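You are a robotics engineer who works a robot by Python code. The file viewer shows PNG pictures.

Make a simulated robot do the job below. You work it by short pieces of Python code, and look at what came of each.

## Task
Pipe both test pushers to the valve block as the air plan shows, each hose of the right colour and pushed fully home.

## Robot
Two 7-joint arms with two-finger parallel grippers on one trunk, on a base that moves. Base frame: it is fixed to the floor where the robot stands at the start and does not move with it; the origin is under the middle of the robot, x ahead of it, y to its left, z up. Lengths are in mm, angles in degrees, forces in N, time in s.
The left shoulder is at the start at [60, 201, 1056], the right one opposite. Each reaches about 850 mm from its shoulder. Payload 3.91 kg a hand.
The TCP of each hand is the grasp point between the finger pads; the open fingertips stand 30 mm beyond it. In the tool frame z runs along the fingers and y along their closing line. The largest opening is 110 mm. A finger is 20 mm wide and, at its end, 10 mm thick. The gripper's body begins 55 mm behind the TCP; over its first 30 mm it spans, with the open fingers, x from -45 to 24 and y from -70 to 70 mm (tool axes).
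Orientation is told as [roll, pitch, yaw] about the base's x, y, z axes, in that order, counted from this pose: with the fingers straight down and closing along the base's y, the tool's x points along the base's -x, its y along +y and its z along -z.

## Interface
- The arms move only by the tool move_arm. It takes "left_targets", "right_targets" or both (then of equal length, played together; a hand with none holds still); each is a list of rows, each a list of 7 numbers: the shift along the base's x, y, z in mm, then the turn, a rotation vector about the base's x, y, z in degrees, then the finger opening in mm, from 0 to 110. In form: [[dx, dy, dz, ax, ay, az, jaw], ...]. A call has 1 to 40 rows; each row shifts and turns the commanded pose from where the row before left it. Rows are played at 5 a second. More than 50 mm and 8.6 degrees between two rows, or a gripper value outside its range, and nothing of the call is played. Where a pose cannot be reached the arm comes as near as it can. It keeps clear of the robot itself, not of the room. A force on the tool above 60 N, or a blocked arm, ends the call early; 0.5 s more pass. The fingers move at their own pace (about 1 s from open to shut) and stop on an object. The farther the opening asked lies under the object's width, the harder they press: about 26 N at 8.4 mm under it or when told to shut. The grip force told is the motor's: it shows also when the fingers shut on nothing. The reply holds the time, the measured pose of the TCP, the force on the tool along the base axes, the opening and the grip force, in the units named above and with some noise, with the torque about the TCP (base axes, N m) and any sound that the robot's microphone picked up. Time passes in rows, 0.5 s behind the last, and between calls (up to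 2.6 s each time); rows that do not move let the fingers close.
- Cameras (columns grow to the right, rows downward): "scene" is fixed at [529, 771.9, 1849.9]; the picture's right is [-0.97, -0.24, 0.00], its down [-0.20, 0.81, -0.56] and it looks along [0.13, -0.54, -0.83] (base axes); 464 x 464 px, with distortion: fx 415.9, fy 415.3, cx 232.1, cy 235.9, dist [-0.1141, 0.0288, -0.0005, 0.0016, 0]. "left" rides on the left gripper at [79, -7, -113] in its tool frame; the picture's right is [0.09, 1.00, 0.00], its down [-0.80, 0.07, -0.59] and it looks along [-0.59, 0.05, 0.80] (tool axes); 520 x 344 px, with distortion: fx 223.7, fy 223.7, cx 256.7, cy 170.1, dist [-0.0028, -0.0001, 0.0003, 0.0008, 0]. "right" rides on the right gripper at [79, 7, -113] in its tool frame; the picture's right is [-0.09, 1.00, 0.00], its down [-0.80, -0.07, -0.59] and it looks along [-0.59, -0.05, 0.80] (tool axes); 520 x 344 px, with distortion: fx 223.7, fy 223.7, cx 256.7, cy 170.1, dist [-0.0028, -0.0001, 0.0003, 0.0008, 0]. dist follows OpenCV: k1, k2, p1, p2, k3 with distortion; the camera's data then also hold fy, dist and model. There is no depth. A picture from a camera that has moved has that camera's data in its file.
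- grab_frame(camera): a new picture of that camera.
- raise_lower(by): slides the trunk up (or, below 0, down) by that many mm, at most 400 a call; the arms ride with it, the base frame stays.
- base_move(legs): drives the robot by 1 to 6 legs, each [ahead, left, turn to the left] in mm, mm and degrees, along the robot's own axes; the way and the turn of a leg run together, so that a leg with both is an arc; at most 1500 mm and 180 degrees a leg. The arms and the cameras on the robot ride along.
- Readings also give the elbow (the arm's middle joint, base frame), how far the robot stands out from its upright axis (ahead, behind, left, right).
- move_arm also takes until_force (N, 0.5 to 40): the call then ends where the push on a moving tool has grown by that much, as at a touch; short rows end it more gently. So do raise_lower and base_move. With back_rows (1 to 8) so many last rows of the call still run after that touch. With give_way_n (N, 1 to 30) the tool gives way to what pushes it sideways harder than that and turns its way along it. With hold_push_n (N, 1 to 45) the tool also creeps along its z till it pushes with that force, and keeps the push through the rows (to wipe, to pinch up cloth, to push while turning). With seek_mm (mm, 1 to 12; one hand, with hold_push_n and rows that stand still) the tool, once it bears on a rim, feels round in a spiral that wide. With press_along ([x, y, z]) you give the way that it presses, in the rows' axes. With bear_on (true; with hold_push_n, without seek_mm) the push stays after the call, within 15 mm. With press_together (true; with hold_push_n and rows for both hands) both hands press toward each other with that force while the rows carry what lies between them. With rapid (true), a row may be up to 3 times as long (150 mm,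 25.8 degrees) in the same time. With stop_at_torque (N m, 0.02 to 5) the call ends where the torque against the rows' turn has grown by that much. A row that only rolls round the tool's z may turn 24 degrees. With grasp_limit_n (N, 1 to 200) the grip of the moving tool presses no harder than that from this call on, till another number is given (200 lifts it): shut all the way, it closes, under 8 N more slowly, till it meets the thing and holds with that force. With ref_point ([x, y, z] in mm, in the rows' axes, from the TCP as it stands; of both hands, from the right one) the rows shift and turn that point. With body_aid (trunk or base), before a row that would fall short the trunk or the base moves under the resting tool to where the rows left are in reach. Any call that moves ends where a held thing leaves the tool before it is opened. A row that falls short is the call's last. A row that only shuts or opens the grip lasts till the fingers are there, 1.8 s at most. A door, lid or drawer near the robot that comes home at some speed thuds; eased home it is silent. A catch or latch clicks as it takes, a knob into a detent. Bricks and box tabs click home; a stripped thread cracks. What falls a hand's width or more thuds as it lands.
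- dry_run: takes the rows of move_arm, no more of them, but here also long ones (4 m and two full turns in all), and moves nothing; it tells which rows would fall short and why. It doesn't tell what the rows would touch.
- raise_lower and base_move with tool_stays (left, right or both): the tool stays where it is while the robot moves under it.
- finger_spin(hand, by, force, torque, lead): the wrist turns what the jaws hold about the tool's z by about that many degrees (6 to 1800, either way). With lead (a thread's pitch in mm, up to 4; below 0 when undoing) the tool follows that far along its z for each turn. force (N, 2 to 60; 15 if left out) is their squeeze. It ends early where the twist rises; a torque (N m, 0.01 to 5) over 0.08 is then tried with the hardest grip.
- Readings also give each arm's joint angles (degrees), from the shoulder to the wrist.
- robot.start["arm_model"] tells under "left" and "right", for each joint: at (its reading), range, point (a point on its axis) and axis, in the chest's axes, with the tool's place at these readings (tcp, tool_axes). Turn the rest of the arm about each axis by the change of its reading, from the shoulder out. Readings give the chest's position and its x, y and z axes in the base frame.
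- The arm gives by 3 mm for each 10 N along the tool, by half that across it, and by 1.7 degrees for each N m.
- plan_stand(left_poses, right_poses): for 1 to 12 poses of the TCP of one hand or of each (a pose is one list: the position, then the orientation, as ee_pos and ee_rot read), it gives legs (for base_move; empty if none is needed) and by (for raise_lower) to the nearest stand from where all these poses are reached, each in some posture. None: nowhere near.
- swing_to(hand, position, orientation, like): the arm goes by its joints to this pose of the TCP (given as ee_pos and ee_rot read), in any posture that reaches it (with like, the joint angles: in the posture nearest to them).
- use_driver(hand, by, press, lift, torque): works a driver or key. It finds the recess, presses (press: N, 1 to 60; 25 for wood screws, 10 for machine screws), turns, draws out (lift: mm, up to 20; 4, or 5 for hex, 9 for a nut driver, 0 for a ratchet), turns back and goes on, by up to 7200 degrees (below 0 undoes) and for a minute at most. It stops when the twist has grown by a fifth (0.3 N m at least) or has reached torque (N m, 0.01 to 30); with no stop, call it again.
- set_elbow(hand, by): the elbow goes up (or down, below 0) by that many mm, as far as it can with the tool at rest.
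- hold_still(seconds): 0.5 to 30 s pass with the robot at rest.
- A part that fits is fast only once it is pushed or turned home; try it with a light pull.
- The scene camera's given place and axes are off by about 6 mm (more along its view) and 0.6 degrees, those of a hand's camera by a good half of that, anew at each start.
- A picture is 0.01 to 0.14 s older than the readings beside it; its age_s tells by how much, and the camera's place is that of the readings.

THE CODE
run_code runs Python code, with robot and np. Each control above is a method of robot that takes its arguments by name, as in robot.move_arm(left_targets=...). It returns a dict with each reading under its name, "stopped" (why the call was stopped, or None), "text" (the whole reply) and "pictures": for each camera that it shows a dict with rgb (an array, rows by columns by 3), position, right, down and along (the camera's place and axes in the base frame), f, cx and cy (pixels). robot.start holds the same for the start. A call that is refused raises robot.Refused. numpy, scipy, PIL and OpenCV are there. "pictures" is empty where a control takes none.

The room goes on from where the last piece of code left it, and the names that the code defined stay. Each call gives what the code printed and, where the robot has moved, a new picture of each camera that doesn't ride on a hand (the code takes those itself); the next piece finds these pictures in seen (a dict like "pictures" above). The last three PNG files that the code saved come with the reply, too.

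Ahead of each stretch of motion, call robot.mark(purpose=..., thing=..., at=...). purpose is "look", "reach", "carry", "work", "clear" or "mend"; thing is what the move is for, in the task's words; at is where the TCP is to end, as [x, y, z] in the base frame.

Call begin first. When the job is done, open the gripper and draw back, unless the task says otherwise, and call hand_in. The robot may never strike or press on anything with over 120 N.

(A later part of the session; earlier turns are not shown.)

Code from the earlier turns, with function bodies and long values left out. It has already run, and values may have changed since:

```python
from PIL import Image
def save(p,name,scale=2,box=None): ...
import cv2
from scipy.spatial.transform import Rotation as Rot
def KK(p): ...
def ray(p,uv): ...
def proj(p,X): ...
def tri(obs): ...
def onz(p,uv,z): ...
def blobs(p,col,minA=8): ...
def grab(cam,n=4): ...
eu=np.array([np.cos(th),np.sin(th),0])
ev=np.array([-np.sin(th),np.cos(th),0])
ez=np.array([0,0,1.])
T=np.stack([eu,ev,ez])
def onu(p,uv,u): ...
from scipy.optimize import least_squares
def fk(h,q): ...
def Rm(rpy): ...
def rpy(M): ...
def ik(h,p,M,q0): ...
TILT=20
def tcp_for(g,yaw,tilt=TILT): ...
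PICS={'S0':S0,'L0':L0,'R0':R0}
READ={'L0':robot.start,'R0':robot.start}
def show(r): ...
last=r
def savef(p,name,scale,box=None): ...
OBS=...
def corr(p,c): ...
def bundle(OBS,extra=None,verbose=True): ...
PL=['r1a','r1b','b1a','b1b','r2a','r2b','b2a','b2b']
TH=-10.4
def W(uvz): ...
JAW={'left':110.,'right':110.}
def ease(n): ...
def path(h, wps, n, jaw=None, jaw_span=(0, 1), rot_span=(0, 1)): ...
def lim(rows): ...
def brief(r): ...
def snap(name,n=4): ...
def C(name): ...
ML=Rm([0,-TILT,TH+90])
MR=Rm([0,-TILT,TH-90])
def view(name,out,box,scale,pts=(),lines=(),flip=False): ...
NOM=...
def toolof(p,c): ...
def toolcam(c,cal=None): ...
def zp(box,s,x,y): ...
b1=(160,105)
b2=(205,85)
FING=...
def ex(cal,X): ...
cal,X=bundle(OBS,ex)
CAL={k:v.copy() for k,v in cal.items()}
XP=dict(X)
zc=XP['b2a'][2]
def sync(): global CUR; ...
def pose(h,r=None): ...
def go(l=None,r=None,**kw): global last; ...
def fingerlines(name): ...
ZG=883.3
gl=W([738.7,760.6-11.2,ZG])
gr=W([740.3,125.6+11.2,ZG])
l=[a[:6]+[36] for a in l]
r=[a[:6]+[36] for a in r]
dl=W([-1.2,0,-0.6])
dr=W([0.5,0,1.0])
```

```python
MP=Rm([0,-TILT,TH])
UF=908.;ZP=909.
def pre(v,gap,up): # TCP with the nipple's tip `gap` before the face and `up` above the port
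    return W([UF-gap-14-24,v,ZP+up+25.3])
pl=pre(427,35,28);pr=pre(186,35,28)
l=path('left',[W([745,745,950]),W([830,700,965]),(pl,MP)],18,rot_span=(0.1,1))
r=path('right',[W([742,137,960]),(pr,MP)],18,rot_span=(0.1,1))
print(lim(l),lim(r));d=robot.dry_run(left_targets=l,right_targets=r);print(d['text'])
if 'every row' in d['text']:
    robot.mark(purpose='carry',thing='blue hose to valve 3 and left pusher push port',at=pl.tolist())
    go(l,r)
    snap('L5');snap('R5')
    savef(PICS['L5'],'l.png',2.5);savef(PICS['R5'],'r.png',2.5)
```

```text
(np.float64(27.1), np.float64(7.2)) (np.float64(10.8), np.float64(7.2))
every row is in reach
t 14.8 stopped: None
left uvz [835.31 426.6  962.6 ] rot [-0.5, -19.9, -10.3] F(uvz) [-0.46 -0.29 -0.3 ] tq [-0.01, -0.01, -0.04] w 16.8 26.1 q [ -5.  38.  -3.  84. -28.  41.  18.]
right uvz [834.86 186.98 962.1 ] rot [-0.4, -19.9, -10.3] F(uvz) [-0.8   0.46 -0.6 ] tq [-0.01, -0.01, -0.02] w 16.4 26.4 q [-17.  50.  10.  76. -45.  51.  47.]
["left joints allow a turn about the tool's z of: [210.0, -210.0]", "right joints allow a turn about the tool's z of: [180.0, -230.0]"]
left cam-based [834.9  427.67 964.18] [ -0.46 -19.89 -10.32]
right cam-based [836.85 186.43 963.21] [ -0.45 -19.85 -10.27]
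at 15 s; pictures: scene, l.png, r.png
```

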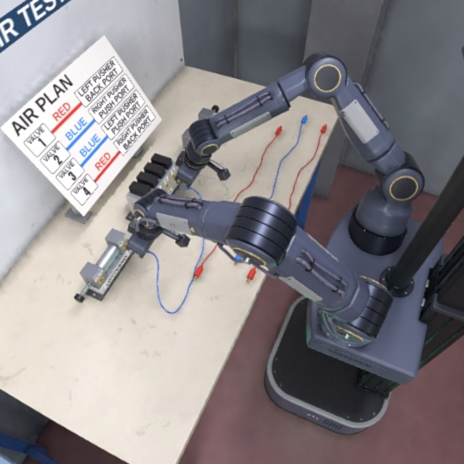

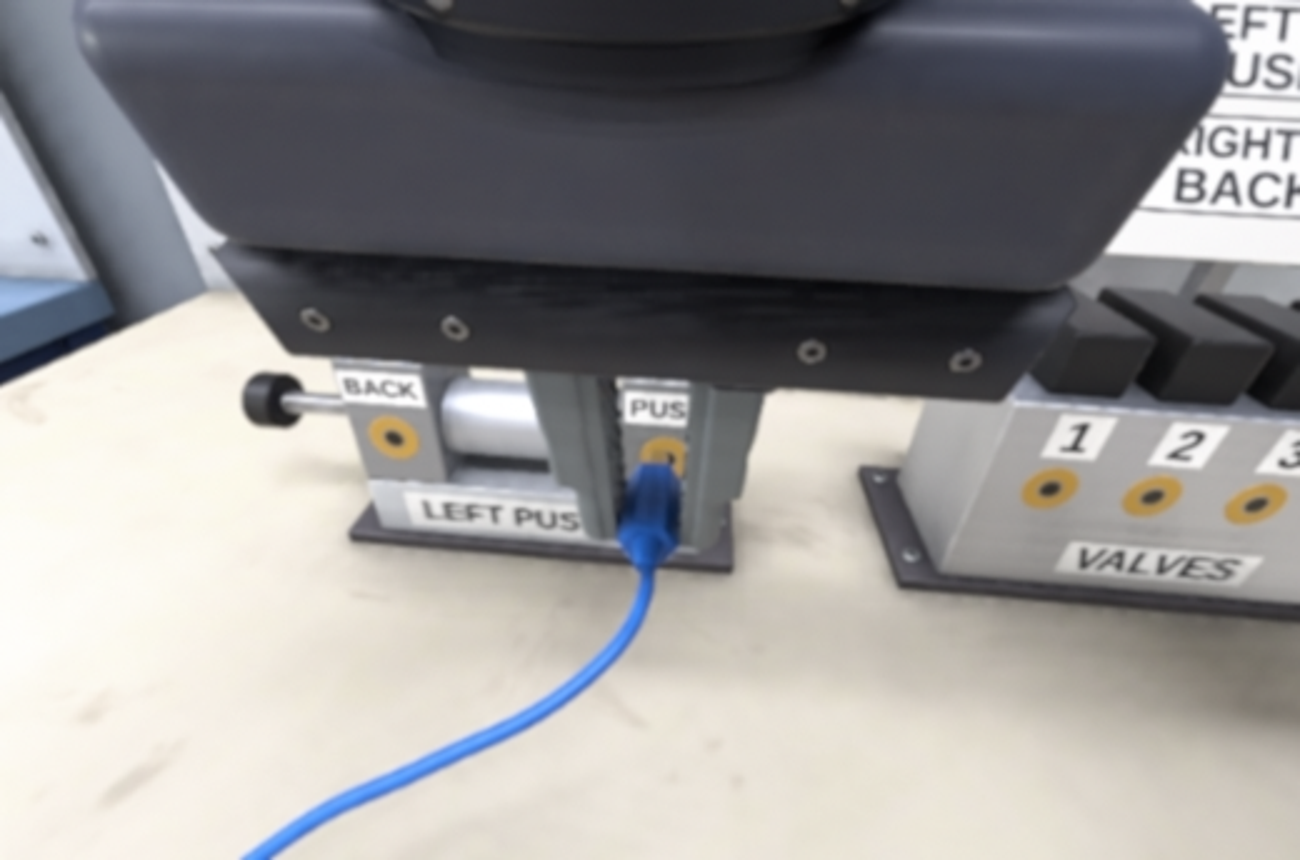

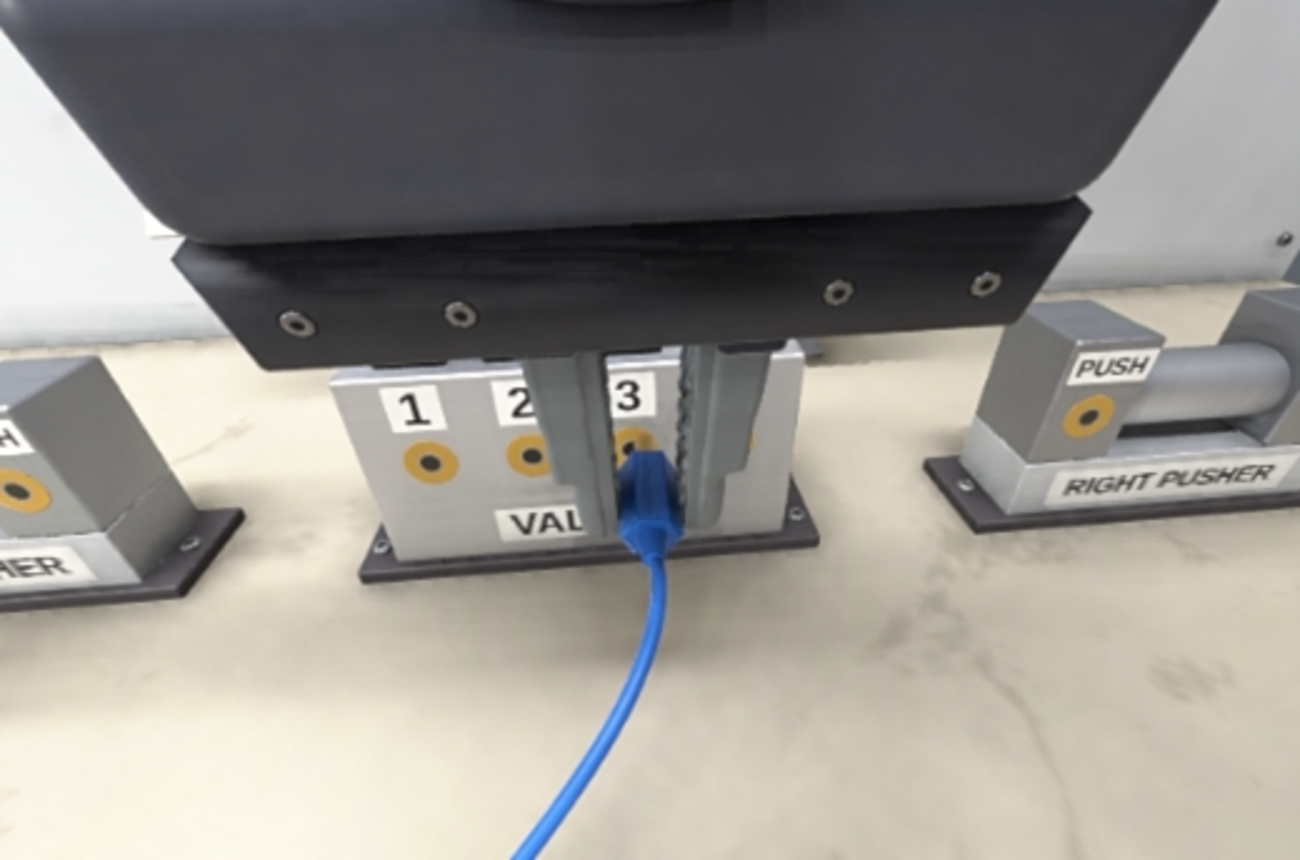

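```python
def hole(name,uv,rad=4):
    im=PICS[name]['rgb'].astype(float);g=im[...,0];u,v=uv
    yy,xx=np.mgrid[:g.shape[0],:g.shape[1]]
    for it in range(5):
        m=((xx-u)**2+(yy-v)**2)<=(rad+1.5)**2
        hi=np.percentile(g[m],75);w=np.clip(hi-g-0.25*(hi-g[m].min()),0,None)*m
        u,v=(w*xx).sum()/w.sum(),(w*yy).sum()/w.sum()
    return (round(float(u),2),round(float(v),2))
def unf(x,y,s=2.5):return (520-x/s-.5,344-y/s-.5)
new={'LB':{'L5':unf(394,438)},'V1':{'L5':unf(1050,488),'R5':unf(430,463)},'V2':{'L5':unf(1153,497),'R5':unf(531,456)},'V3':{'L5':unf(1255,505)},
     'LP':{'R5':unf(16,491)},'RP':{'R5':unf(1090,416)}}
for n in new:
    for k in new[n]:
        h=hole(k,new[n][k]);print(n,k,np.round(new[n][k],1),h);OBS.setdefault(n,{})[k]=h
for n,uv in dict(V1=(110+349/8,130+600/8),V2=(110+403/8,130+520/8),V3=(110+457/8,130+445/8),LP=(60+518/8,215+248/8),RP=(165+32,90+54)).items():
    OBS[n]['S0']=(uv[0]-.5,uv[1]-.5)
view('L5','l.png',(225,105,295,190),12);view('R5','r.png',(225,105,295,190),12)
```

```text
LB L5 [361.9 168.3] (361.81, 168.11)
V1 L5 [ 99.5 148.3] (99.45, 147.76)
V1 R5 [347.5 158.3] (347.31, 158.16)
V2 L5 [ 58.3 144.7] (58.43, 144.61)
V2 R5 [307.1 161.1] (306.53, 160.97)
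V3 L5 [ 17.5 141.5] (16.95, 141.45)
LP R5 [513.1 147.1] (512.71, 146.85)
RP R5 [ 83.5 177.1] (83.87, 176.48)
at 15 s; pictures: l.png, r.png
```

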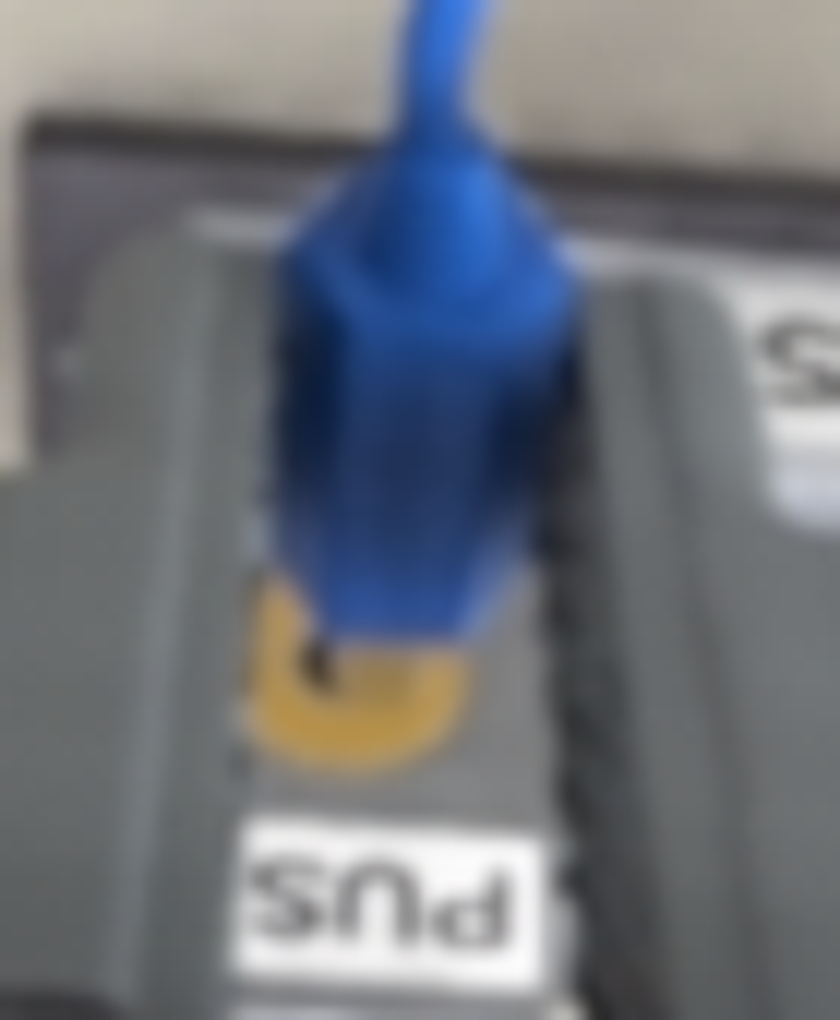

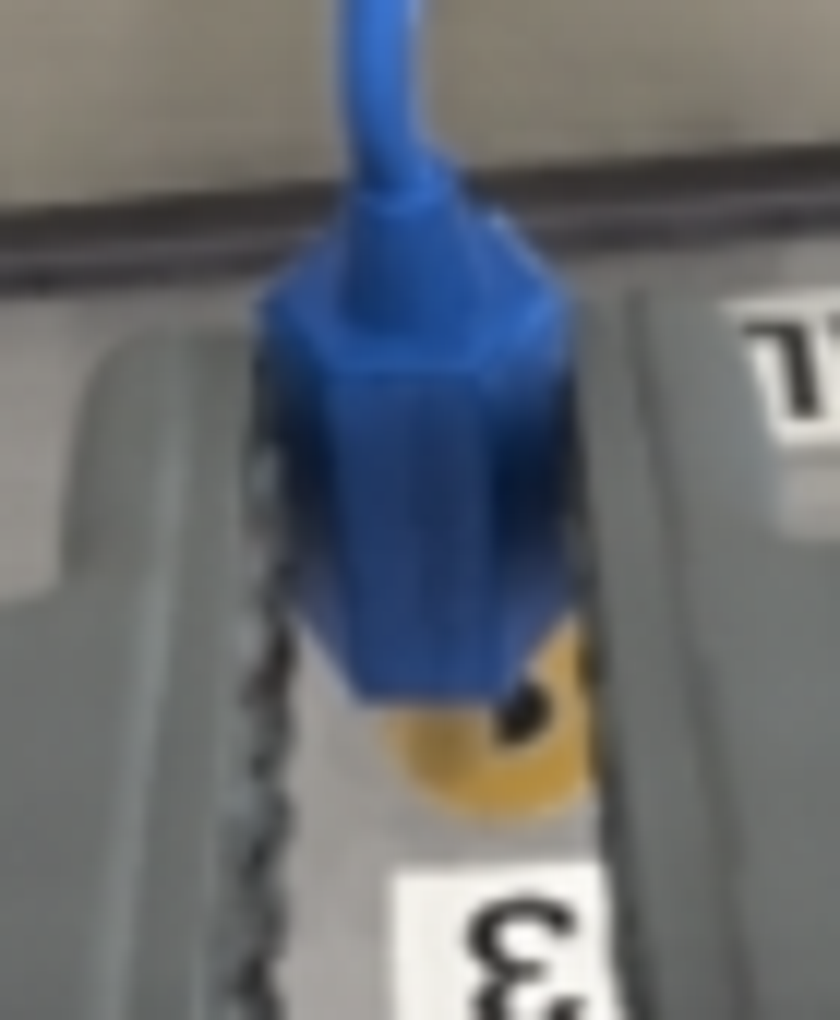

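```python
b5=(225,105);b3=(205,95)
OBS['LP']['L5']=zp(b5,12,348,661);OBS['V3']['R5']=zp(b5,12,506,706)
def diag(a,b,c,d): # rear-left, rear-right, front-left, front-right
    h=lambda p:np.array([*p,1.]);x=np.cross(np.cross(h(a),h(d)),np.cross(h(b),h(c)));return x[:2]/x[2]
OBS['b2b']['L3']=zp(b3,10,*diag((458,318),(710,340),(440,545),(660,568)))
OBS['b2a']['R3']=zp(b3,10,*diag((425,378),(688,358),(462,605),(692,583)))
def avgpose(name):
    # mean of the move's reading and the picture's own pose
    c=name[0];h={'L':'left','R':'right'}[c];q=PICS[name]
    if q.get('avg'):return
    p1,M1=toolof(q,c);p2,M2=pose(h,READ[name]);p=(p1+p2)/2;M=Rot.from_matrix([M1,M2]).mean().as_matrix()
    q['position']=p+M@NOM[c][0];q['right'],q['down'],q['along']=(M@NOM[c][1]).T;q['avg']=True
for k in PICS:
    if k[0] in'LR':avgpose(k)
PORTS=['LB','LP','V1','V2','V3','V4','RP','RB']
def bundle(OBS,extra=None,verbose=True):
    names=list(OBS);pn=sorted({k for o in OBS.values() for k in o})
    X0=[tri([(corr(PICS[k],CAL[k[0]]),uv) for k,uv in OBS[n].items()])[0] for n in names]
    def un(x):
        cal={c:x[6*i:6*i+6] for i,c in enumerate('SLR')}
        pe={k:x[18+6*i:24+6*i] for i,k in enumerate(pn)}
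        X={n:x[18+6*len(pn)+3*i:][:3] for i,n in enumerate(names)}
        return cal,pe,X
    def f(x):
        cal,pe,X=un(x);res=[]
        P={k:corr(PICS[k],cal[k[0]]+pe[k]) for k in pn}
        for k in pn:
            ns=[n for n in names if k in OBS[n]]
            res+=list(((proj(P[k],[X[n] for n in ns])-np.array([OBS[n][k] for n in ns]))/np.array([[0.35 if n in PORTS else 0.6] for n in ns])).ravel())
            res+=list(pe[k]/np.array([.65,.65,.65,.06,.06,.06]))
        res+=list(cal['S']/np.array([5,5,8,.5,.5,.5]))
        for c in 'LR':res+=list(cal[c]/np.array([2.5,2.5,3,.3,.3,.3]))
        if extra: res+=list(extra(cal,X))
        return np.array(res)
    s=least_squares(f,np.r_[CAL['S'],CAL['L'],CAL['R'],np.zeros(6*len(pn)),np.ravel(X0)],loss='soft_l1',f_scale=2)
    cal,pe,X=un(s.x);global PE;PE=pe
    if verbose:
        print('cost',s.cost,len(s.fun),{k:v.round(2).tolist() for k,v in cal.items()})
        for n in names: print(n,T@X[n],{k:(proj(corr(PICS[k],cal[k[0]]+pe[k]),X[n])[0]-uv).round(1).tolist() for k,uv in OBS[n].items()})
    return cal,X
def ex2(cal,X):
    res=ex(cal,X)
    res+=[(X['V1'][i]-2*X['V2'][i]+X['V3'][i])/.1 for i in range(3)]+[(X['V2'][i]-2*X['V3'][i]+X['V4'][i])/.1 for i in range(3)]
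    res+=[(X['V1'][2]-X['V4'][2])/.2,(X['LB'][2]-X['LP'][2])/.2,(X['RB'][2]-X['RP'][2])/.2]
    return res
cal,X=bundle(OBS,ex2);CAL={k:v.copy() for k,v in cal.items()};XP=dict(X)
# plug in the tool frame
RH=9.2;LBD=26.;LN=14.
def plugpts(c,pitch,yaw=0):
    a=np.radians(TILT+pitch);f=np.array([-np.cos(a),np.sin(np.radians(yaw)),np.sin(a)]);f/=np.linalg.norm(f)
    y=np.array([0,1.,0]);y=y-f*(f@y);y/=np.linalg.norm(y);up=np.cross(f,y);up=up if up[2]<0 else -up
    pts=[]
    for s in(-LBD/2,LBD/2):
        pts+=[c+f*s-y*RH,c+f*s-y*RH/2+up*RH*.866,c+f*s+y*RH/2+up*RH*.866,c+f*s+y*RH]
    return np.array(pts),f,up
def fitplug(c,uvs):
    cam=toolcam(c);uvs=np.array(uvs,float)
    s=least_squares(lambda x:np.r_[(proj(cam,plugpts(x[:3],x[3],x[4])[0])-uvs).ravel(),x[3]/2,x[4]/2],[0,0,27,0,0])
    P,f,up=plugpts(s.x[:3],s.x[3],s.x[4]);print(c,s.x,s.cost,'tip',s.x[:3]+f*(LBD/2+LN));return s.x
xl=fitplug('L',[zp(b5,12,*a) for a in[(278,255),(343,330),(500,345),(582,280),(265,535),(330,638),(465,645),(535,555)]])
xr=fitplug('R',[zp(b5,12,*a) for a in[(255,310),(325,375),(482,368),(572,295),(288,600),(357,702),(500,698),(578,595)]])
for k,n in(('L4','b2b'),('R4','b2a')):
    p,M=toolof(PICS[k],k[0]);print(M.T@(XP[n]-p))
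```

```text
cost 22.87264752417593 233 {'S': [-1.8, -3.96, -1.74, 0.27, -0.4, -0.02], 'L': [-1.37, 1.89, -3.42, -0.06, -0.03, -0.04], 'R': [-2.62, -2.02, 0.07, -0.02, 0.08, 0.06]}
r1a [ 563.05 -302.4   857.38] {'S0': [-0.5, 0.6], 'L0': [-1.5, -0.5], 'R0': [0.1, 0.1], 'R1': [0.7, -0.0]}
r1b [568.77 333.12 857.19] {'S0': [0.0, -0.4], 'L0': [0.3, 0.3], 'R0': [-0.4, 0.2], 'L1': [-0.1, -0.0], 'R1': [0.3, -0.2]}
b1a [ 641.59 -323.75  857.23] {'S0': [0.3, -0.6], 'L0': [0.6, 0.2], 'R1': [-0.3, -0.0]}
b1b [622.58 297.52 857.25] {'S0': [0.0, -0.2], 'L0': [0.3, 0.3], 'L1': [-0.1, -0.0], 'R1': [-0.1, -0.1]}
r2a [ 704.7  -228.26  857.27] {'S0': [0.2, -0.3], 'L0': [0.6, 0.1], 'R0': [-0.0, -0.1], 'R1': [-0.3, 0.1]}
r2b [703.51 386.54 857.29] {'S0': [-0.0, -0.0], 'L1': [-0.0, 0.0], 'R1': [0.0, -0.1]}
b2a [739.78 127.56 857.24] {'S0': [-0.0, -0.1], 'L1': [0.2, 0.1], 'R1': [-0.1, 0.1], 'R2': [-0.2, -0.1], 'R3': [0.1, 0.1]}
b2b [739.77 759.42 857.46] {'S0': [-0.0, 0.3], 'L1': [0.4, -0.1], 'L2': [-0.1, -0.0], 'L3': [-0.0, -0.3]}
LB [907.1  540.91 908.99] {'S0': [-0.1, -0.0], 'R1': [-0.1, 0.1], 'L5': [0.0, -0.1]}
RB [ 908.24 -120.46  910.16] {'S0': [-0.2, 0.2], 'L1': [-0.1, -0.0]}
V4 [907.73 148.97 909.06] {'S0': [0.1, 0.1], 'R2': [0.1, -0.1]}
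V1 [907.91 269.9  909.08] {'L5': [0.1, 0.1], 'R5': [-0.0, -0.0], 'S0': [-0.1, -0.1]}
V2 [907.86 229.6  909.07] {'L5': [0.0, -0.0], 'R5': [-0.0, -0.1], 'S0': [0.1, 0.1]}
V3 [907.8  189.29 909.07] {'L5': [-0.2, -0.1], 'S0': [0.1, 0.0], 'R5': [-0.2, 0.1]}
LP [907.56 425.77 908.96] {'R5': [0.1, -0.0], 'S0': [-0.1, -0.0], 'L5': [-0.1, 0.1]}
RP [907.53  -5.32 910.16] {'R5': [0.0, 0.0], 'S0': [0.1, -0.0]}
L [-2.91  0.45 34.55 -2.64  1.02] 3.794943562440791 tip [-28.68   0.93  42.6 ]
R [ 0.45 -0.44 30.24 -4.06 -1.28] 7.671960196556315 tip [-25.51  -1.04  37.65]
[-1.43 -0.54 29.25]
[ 2.16  1.49 29.47]
at 15 s; pictures: none, as the robot has not moved
```

```python
def sync():
    global CUR
    CUR={}
    for h,c in(('left','L'),('right','R')):
        p1,M1=toolof(robot.grab_frame(camera=h)['pictures'][h],c);p2,M2=pose(h,last)
        CUR[h]=((p1+p2)/2,Rot.from_matrix([M1,M2]).mean().as_matrix())
def snap(name,n=4):
    cam={'L':'left','R':'right','S':'scene'}[name[0]];PICS[name]=grab(cam,n);READ[name]=last
    if name[0] in 'LR':avgpose(name)
    return PICS[name]
sync()
for h,k in(('left','L5'),('right','R5')):
    q=corr(PICS[k],PE[k]);p,M=toolof(q,k[0]);print(T@CUR[h][0],T@p,rpy(M));CUR[h]=(p,M)
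TIP={'left':np.array([-0.5,0.2,29.5])+27*np.array([-np.cos(np.radians(19)),0,np.sin(np.radians(19))]),
     'right':np.array([1.2,-0.4,29.4])+27*np.array([-np.cos(np.radians(18)),0,np.sin(np.radians(18))])}
def atport(h,port,gap,M=None):
    M=MP if M is None else M
    return XP[port]-eu*gap-M@TIP[h]
pl=atport('left','LP',5);pr=atport('right','V3',5);print(T@pl,T@pr)
l=path('left',[pl-eu*18,(pl,MP)],6);r=path('right',[pr-eu*18,(pr,MP)],6)
robot.mark(purpose='carry',thing='blue hose to valve 3 and left pusher push port',at=pl.tolist())
go(l,r)
snap('L6');snap('R6')
def ring(X,r):
    a=np.linspace(0,2*np.pi,25);return [X+r*(np.cos(t)*ev+np.sin(t)*ez) for t in a]
def tipw(name):
    p,M=toolof(PICS[name],name[0]);return p+M@TIP[{'L':'left','R':'right'}[name[0]]]
view('L6','l.png',(225,115,295,200),12,[tipw('L6')],[ring(XP['LP'],10.5),ring(XP['LP'],3.5)])
view('R6','r.png',(225,115,295,200),12,[tipw('R6')],[ring(XP['V3'],10.5),ring(XP['V3'],3.5)])
```

```text
[835.11 427.14 963.39] [834.57 426.85 963.21] [ -0.49 -19.88 -10.32]
[835.86 186.71 962.65] [835.58 186.36 962.56] [ -0.43 -19.87 -10.28]
[865.01 425.57 936.04] [866.89 189.69 936.16]
t 16.3 stopped: None
left uvz [864.25 426.83 935.8 ] rot [0.2, -20.0, -10.4] F(uvz) [-0.18 -0.13 -0.8 ] tq [0.02, -0.02, -0.04] w 16.8 25.2 q [ -4.  45.  -3.  78. -28.  40.  17.]
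right uvz [867.44 190.62 936.7 ] rot [0.4, -19.8, -10.6] F(uvz) [-0.44 -0.39 -0.9 ] tq [0.01, -0.01, -0.01] w 16.4 25.8 q [-15.  56.   9.  69. -44.  50.  44.]
["left joints allow a turn about the tool's z of: [210.0, -210.0]", "right joints allow a turn about the tool's z of: [180.0, -220.0]"]
left cam-based [864.41 426.51 935.75] [  0.21 -19.96 -10.45]
right cam-based [867.37 190.23 935.7 ] [  0.37 -19.8  -10.62]
at 16 s; pictures: scene, l.png, r.png
```

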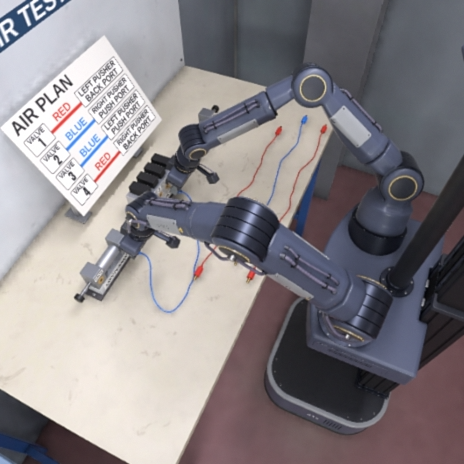

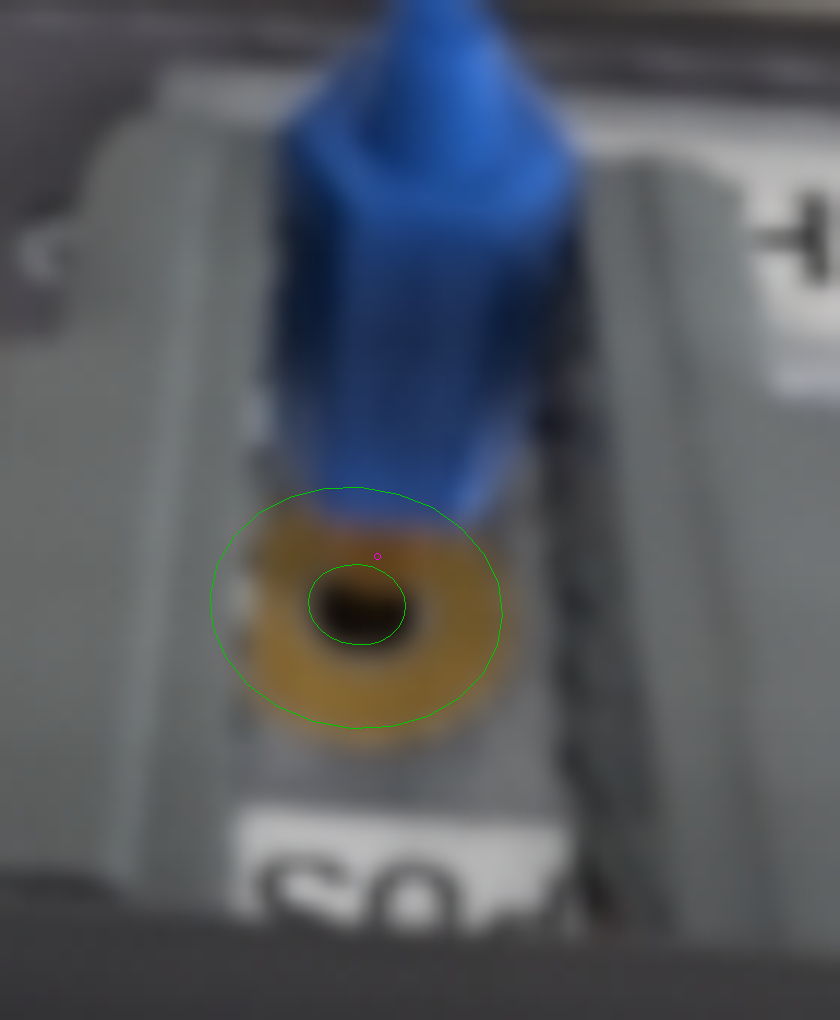

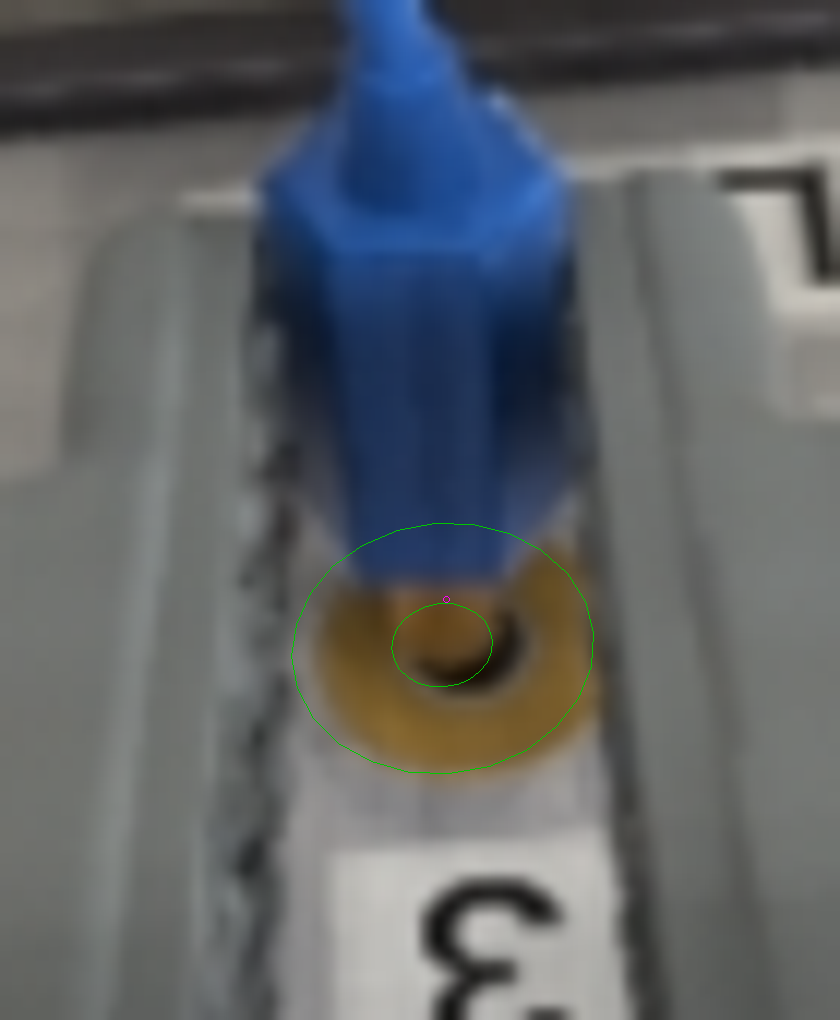

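```python
b6=(225,115)
def offs(name,port,uvport,uvtip):
    q=C(name);P=onu(q,uvport,XP[port]@eu);t=tipw(name);Tp=onu(q,uvtip,t@eu)
    return T@(P-Tp)
ol=offs('L6','LP',zp(b6,12,368,618),zp(b6,12,378,558));orr=offs('R6','V3',zp(b6,12,466,652),zp(b6,12,444,622));print(ol,orr)
def rows(ds,j=0):return [[*map(float,W(d)),0,0,0,j] for d in ds]
robot.mark(purpose='work',thing='blue hose plug into valve 3',at=atport('right','V3',-14).tolist())
go(None,rows([[2.5,orr[1],orr[2]*0.7]]+[[2.5,0,0]]*8),until_force=8)
snap('R7');view('R7','r.png',(225,115,295,200),12,[tipw('R7')],[ring(XP['V3'],10.5),ring(XP['V3'],3.5)])
```

```text
[ 5.62 -0.23  1.26] [ 4.62  1.25 -0.53]
t 17.7 stopped: stopped in row 5 (right hand): the force on the tool changed by as much as was asked; the commanded pose now lies on the row's line, as far along as the tool got
left uvz [864.13 426.91 935.9 ] rot [0.2, -20.0, -10.4] F(uvz) [ 0.45 -0.22 -0.3 ] tq [-0.01, 0.01, 0.05] w 16.8 26.0 q [ -4.  45.  -3.  78. -28.  40.  17.]
right uvz [873.73 191.78 937.6 ] rot [0.4, -20.3, -10.6] F(uvz) [2.53 0.06 1.8 ] tq [0.0, -0.11, -0.01] w 16.4 26.4 q [-15.  57.   9.  67. -44.  51.  44.]
["right joints allow a turn about the tool's z of: [180.0, -220.0]", "stopped in row 5 (right hand): the force on the tool changed by as much as was asked; the commanded pose now lies on the row's line, as far along as the tool got"]
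left cam-based [864.28 426.56 935.81] [  0.21 -19.99 -10.45]
right cam-based [873.22 191.16 936.62] [  0.36 -20.23 -10.67]
at 18 s; pictures: scene, r.png
```

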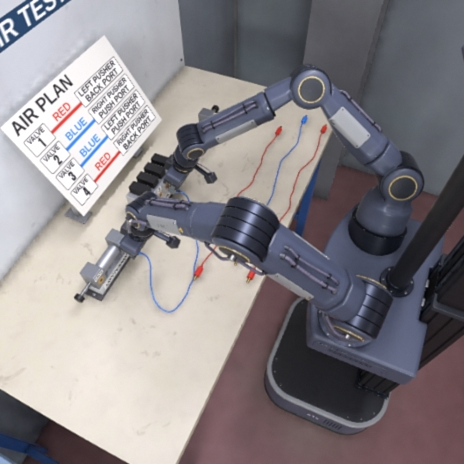

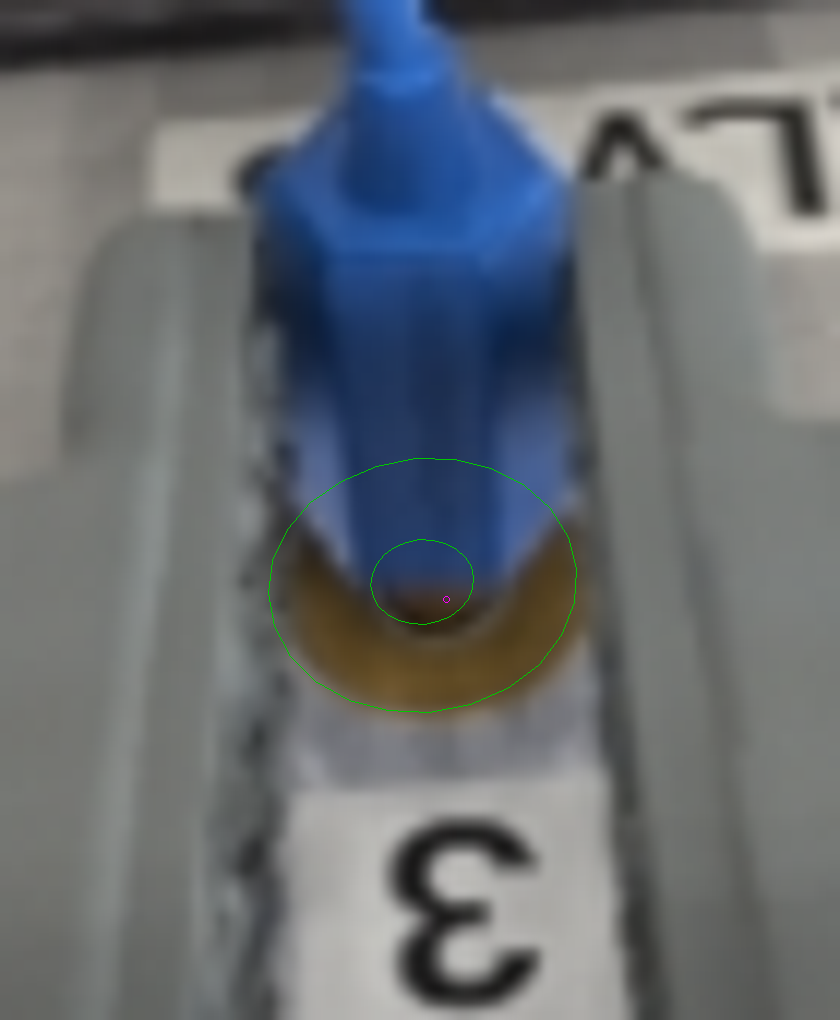

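```python
go(None,rows([[0,0,0]]*8),hold_push_n=20,press_along=eu.tolist())
snap('R8');view('R8','r.png',(225,115,295,200),12,[tipw('R8')],[ring(XP['V3'],10.5),ring(XP['V3'],3.5)])
```

```text
t 19.5 stopped: None
left uvz [863.02 426.3  936.5 ] rot [0.3, -20.1, -10.4] F(uvz) [-0.51  0.01 -0.6 ] tq [0.01, -0.02, 0.01] w 16.8 26.2 q [ -4.  45.  -3.  78. -28.  40.  17.]
right uvz [876.64 193.12 935.2 ] rot [-0.3, -18.3, -10.7] F(uvz) [-19.86  -3.14   1.7 ] tq [-0.01, 0.53, -0.06] w 16.4 26.1 q [-15.  59.  10.  63. -43.  54.  41.]
["right joints allow a turn about the tool's z of: [170.0, -220.0]"]
left cam-based [863.27 426.05 936.28] [  0.24 -20.13 -10.46]
right cam-based [876.41 192.1  934.64] [ -0.29 -18.3  -10.69]
at 20 s; pictures: scene, r.png
```

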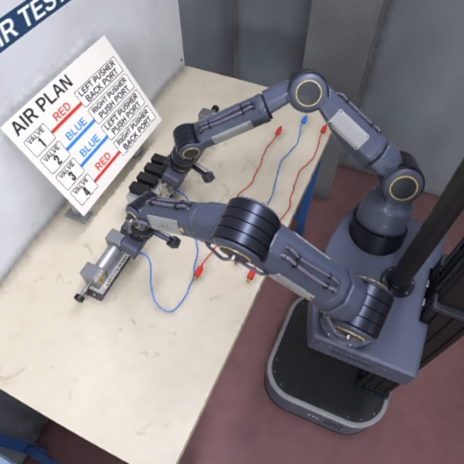

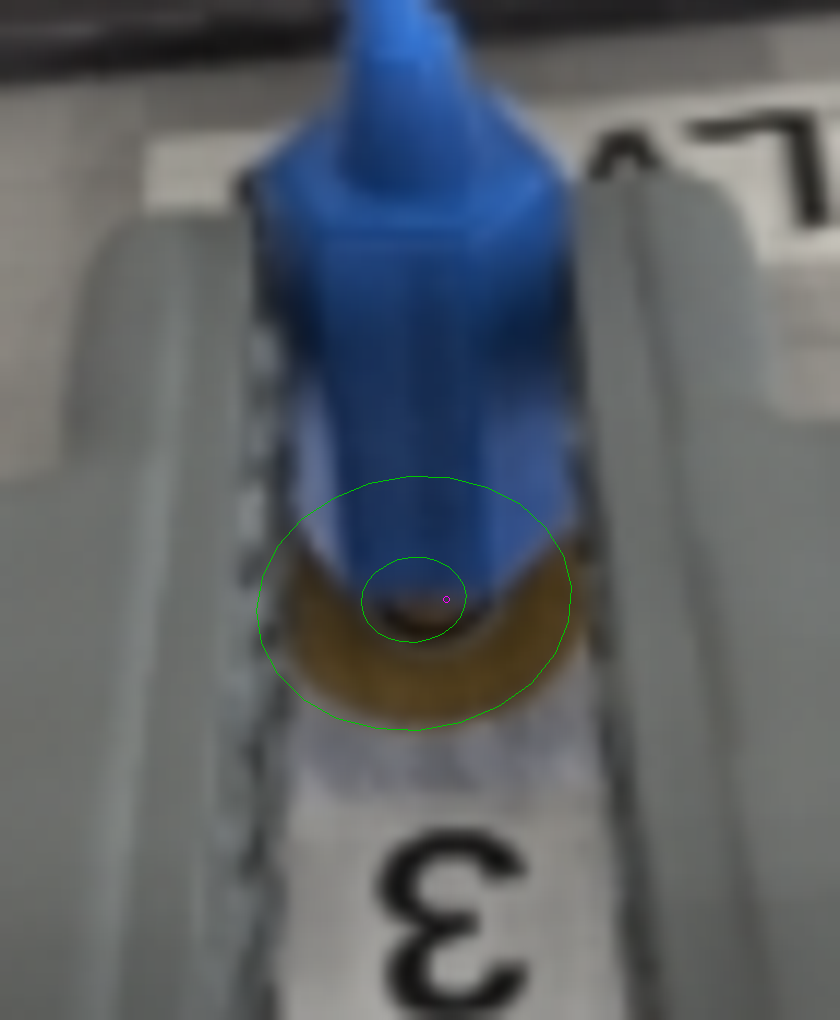

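```python
def enh(name,box,s=12,gam=0.6):
    im=PICS[name]['rgb'][box[1]:box[3],box[0]:box[2]].astype(float)
    im=(im/np.percentile(im,99.5)).clip(0,1)**gam*255
    return cv2.resize(im.astype(np.uint8),None,fx=s,fy=s,interpolation=cv2.INTER_CUBIC)
bx=(242,115,282,175)
Image.fromarray(np.hstack([enh(n,bx,10,g) for n,g in(('R3',1.5),('R4',1.2),('R6',.7),('R8',.7))])).save('a.png')
save(seen['scene'],'b.png',10,(140,150,220,230))
```

```text
at 20 s; pictures: a.png, b.png
```

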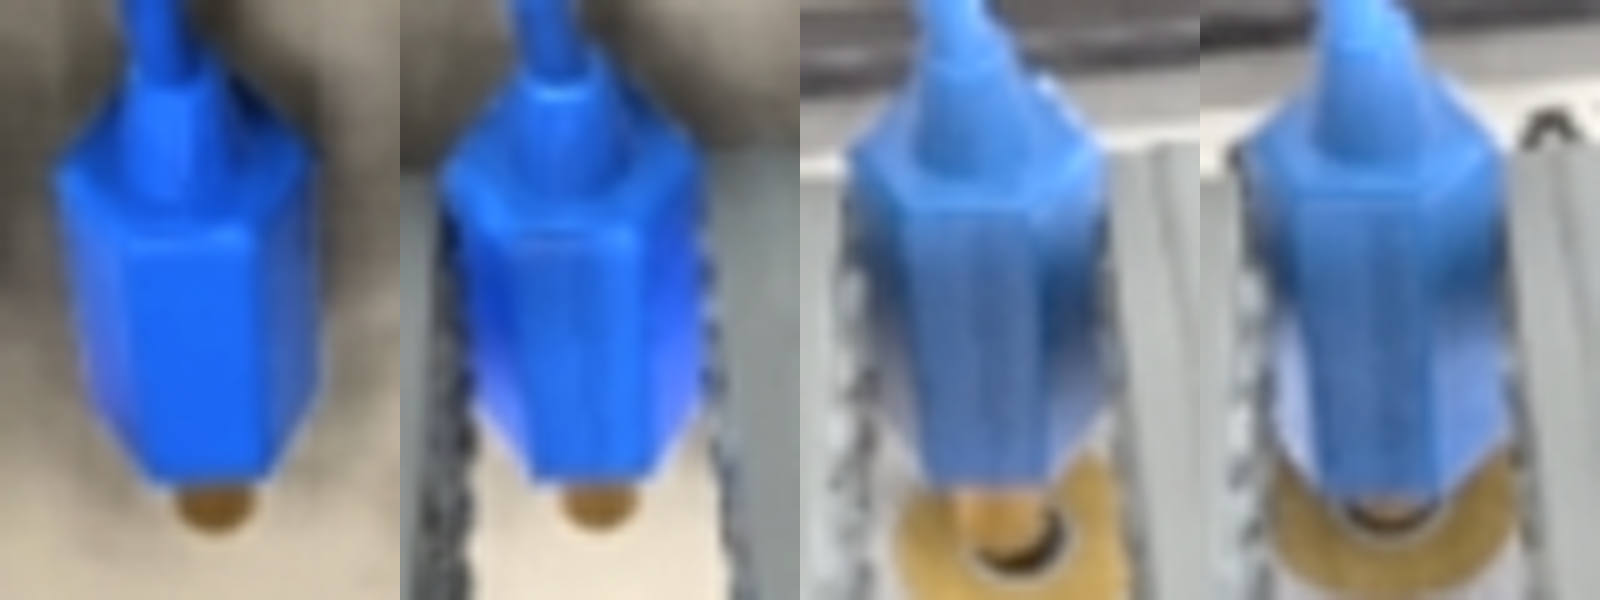

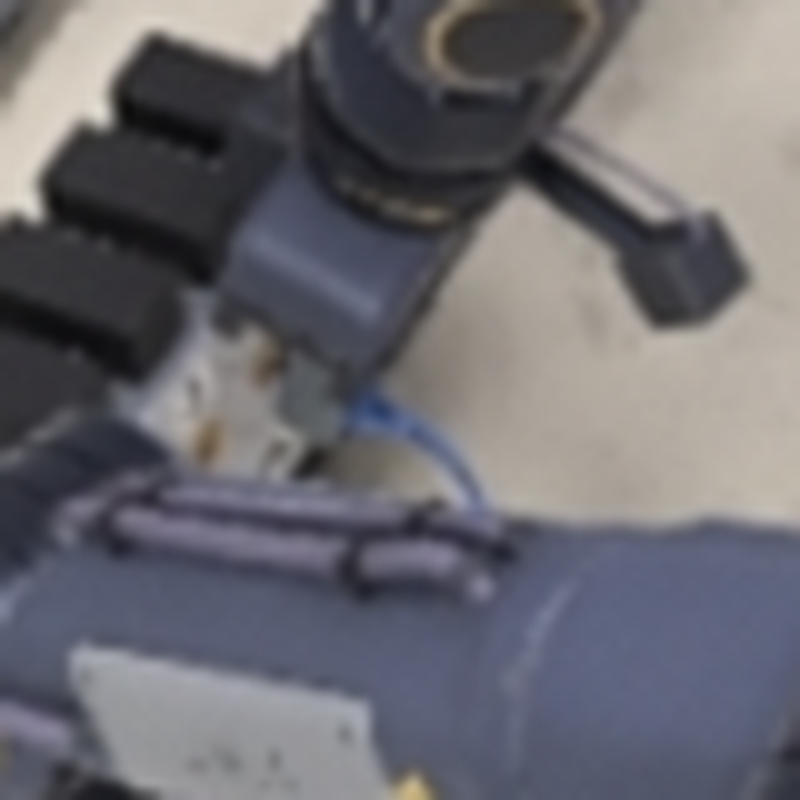

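```python
def plugw(c,pitch,yaw,roll,RHx=None,LB=None):
    # world model; yaw from the table's u axis
    RHx=RHx or RH;LB=LB or LBD
    Q=Rot.from_euler('xyz',[roll,-pitch,yaw+TH],degrees=True).as_matrix()
    loc=[[s,y*RHx,z*RHx] for s in(-LB/2,LB/2) for y,z in((-1,0),(-.5,.866),(.5,.866),(1,0))]
    return c+np.array(loc)@Q.T,Q
def fitw(name,uvs,c0,yaw0=0,free=False,z=None):
    cam=C(name);uvs=np.array(uvs,float)
    def f(x):
        P,Q=plugw(x[:3],*x[3:6],*(x[6:] if free else()))
        r=list((proj(cam,P)-uvs).ravel()/0.5)
        if free:r+=[x[3]/.1,(x[2]-z)/.1,x[5]/.3]
        return r
    s=least_squares(f,[*c0,0,yaw0,0]+([9,26] if free else[]))
    P,Q=plugw(s.x[:3],*s.x[3:6]);p,M=toolof(PICS[name],name[0])
    print(name,'c',T@s.x[:3],'pitch,yaw,roll',s.x[3:],'cost',round(s.cost,1),'tip',T@(s.x[:3]+Q[:,0]*27),'tool',M.T@(s.x[:3]-p));return s.x
def cz(off,pts):return [zp(bx,10,x-off,y) for x,y in pts]
r3=cz(0,[(55,175),(125,235),(250,228),(318,155),(88,403),(152,487),(268,482),(325,385)])
r6=cz(800,[(845,158),(902,207),(1032,202),(1107,145),(870,400),(925,488),(1048,484),(1112,390)])
r8=cz(1200,[(1240,143),(1298,192),(1425,190),(1502,148),(1275,425),(1320,502),(1440,500),(1508,432)])
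x=fitw('R3',r3,XP['b2a'],-90,True,857.3);RH,LBD=x[6:]
fitw('R6',r6,W([876,190,908]));fitw('R8',r8,W([884,190,908]))
x=fitw('L3',[zp(b3,10,*a) for a in[(458,318),(522,388),(650,397),(710,340),(440,545),(492,632),(605,640),(660,568)]],XP['b2b'],90,True,857.3)
fitw('L6',[zp(b6,12,*a) for a in[(278,135),(345,212),(502,225),(582,160),(265,415),(330,518),(465,527),(535,440)]],W([876,426,908]))
bxl=(238,112,278,172)
Image.fromarray(np.hstack([enh(n,bxl,10,g) for n,g in(('L3',1.2),('L4',1),('L5',.7),('L6',.6))])).save('a.png')
```

```text
R3 c [739.39 128.26 857.3 ] pitch,yaw,roll [  0.01 -90.35   0.02   8.66  26.53] cost 11.6 tip [739.23 101.26 857.3 ] tool [ 1.19  0.86 27.62]
R6 c [875.89 190.21 908.4 ] pitch,yaw,roll [ 4.67 -1.52  3.22] cost 21.7 tip [902.79 189.5  910.6 ] tool [ 1.23 -0.17 28.57]
R8 c [886.09 191.58 906.69] pitch,yaw,roll [11.78 -1.97  6.46] cost 9.4 tip [912.51 190.67 912.2 ] tool [-0.42 -0.32 29.58]
L3 c [739.5  760.29 857.3 ] pitch,yaw,roll [ 0.01 89.83  0.01  8.65 26.5 ] cost 6.9 tip [739.58 787.29 857.3 ] tool [-0.99  1.98 30.38]
L6 c [876.34 427.04 906.88] pitch,yaw,roll [2.12 1.47 1.83] cost 8.5 tip [903.31 427.73 907.88] tool [-1.36  0.43 31.21]
at 20 s; pictures: a.png
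```

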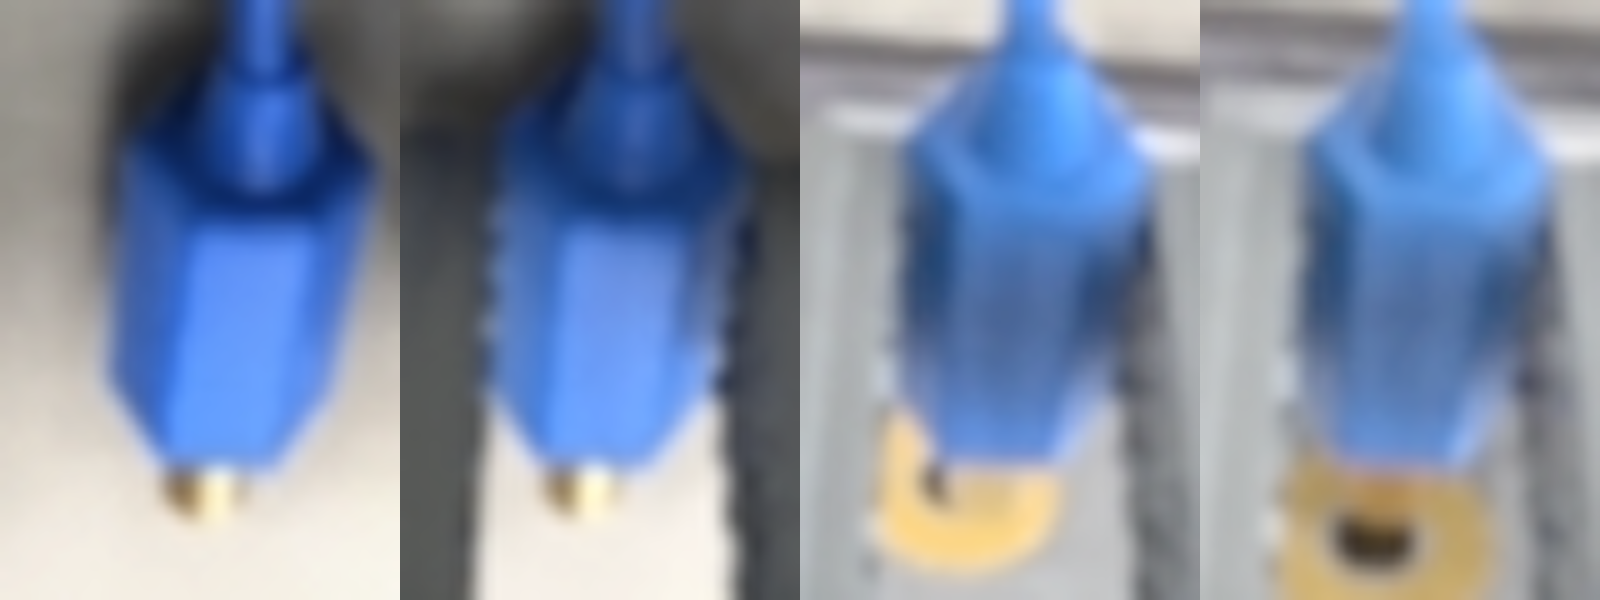

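```python
robot.mark(purpose='mend',thing='cocked blue hose plug in valve 3',at=W([884,191.5,939]).tolist())
go(None,rows([[0,-0.3,1.1]]*4+[[0,0,0]]*4),hold_push_n=9,press_along=eu.tolist())
snap('R9');view('R9','r.png',(225,115,295,200),12,[],[ring(XP['V3'],10.5),ring(XP['V3'],3.5)])
Image.fromarray(np.hstack([enh(n,bx,10,g) for n,g in(('R3',1.5),('R8',.7),('R9',.7))])).save('a.png')
```

```text
t 21.3 stopped: None
left uvz [863.36 426.66 936.3 ] rot [0.3, -20.1, -10.4] F(uvz) [-0.9  -0.06 -0.7 ] tq [0.01, 0.0, -0.02] w 16.8 26.1 q [ -4.  45.  -3.  78. -28.  40.  17.]
right uvz [875.54 191.9  938.3 ] rot [-0.1, -19.0, -10.5] F(uvz) [-8.6   0.86 -2.3 ] tq [0.04, 0.33, -0.02] w 15.9 25.9 q [-15.  58.  10.  65. -43.  53.  42.]
["right joints allow a turn about the tool's z of: [180.0, -220.0]"]
left cam-based [863.65 426.42 936.07] [  0.23 -20.12 -10.45]
right cam-based [875.95 191.85 938.02] [ -0.08 -18.96 -10.53]
at 21 s; pictures: scene, r.png, a.png
```

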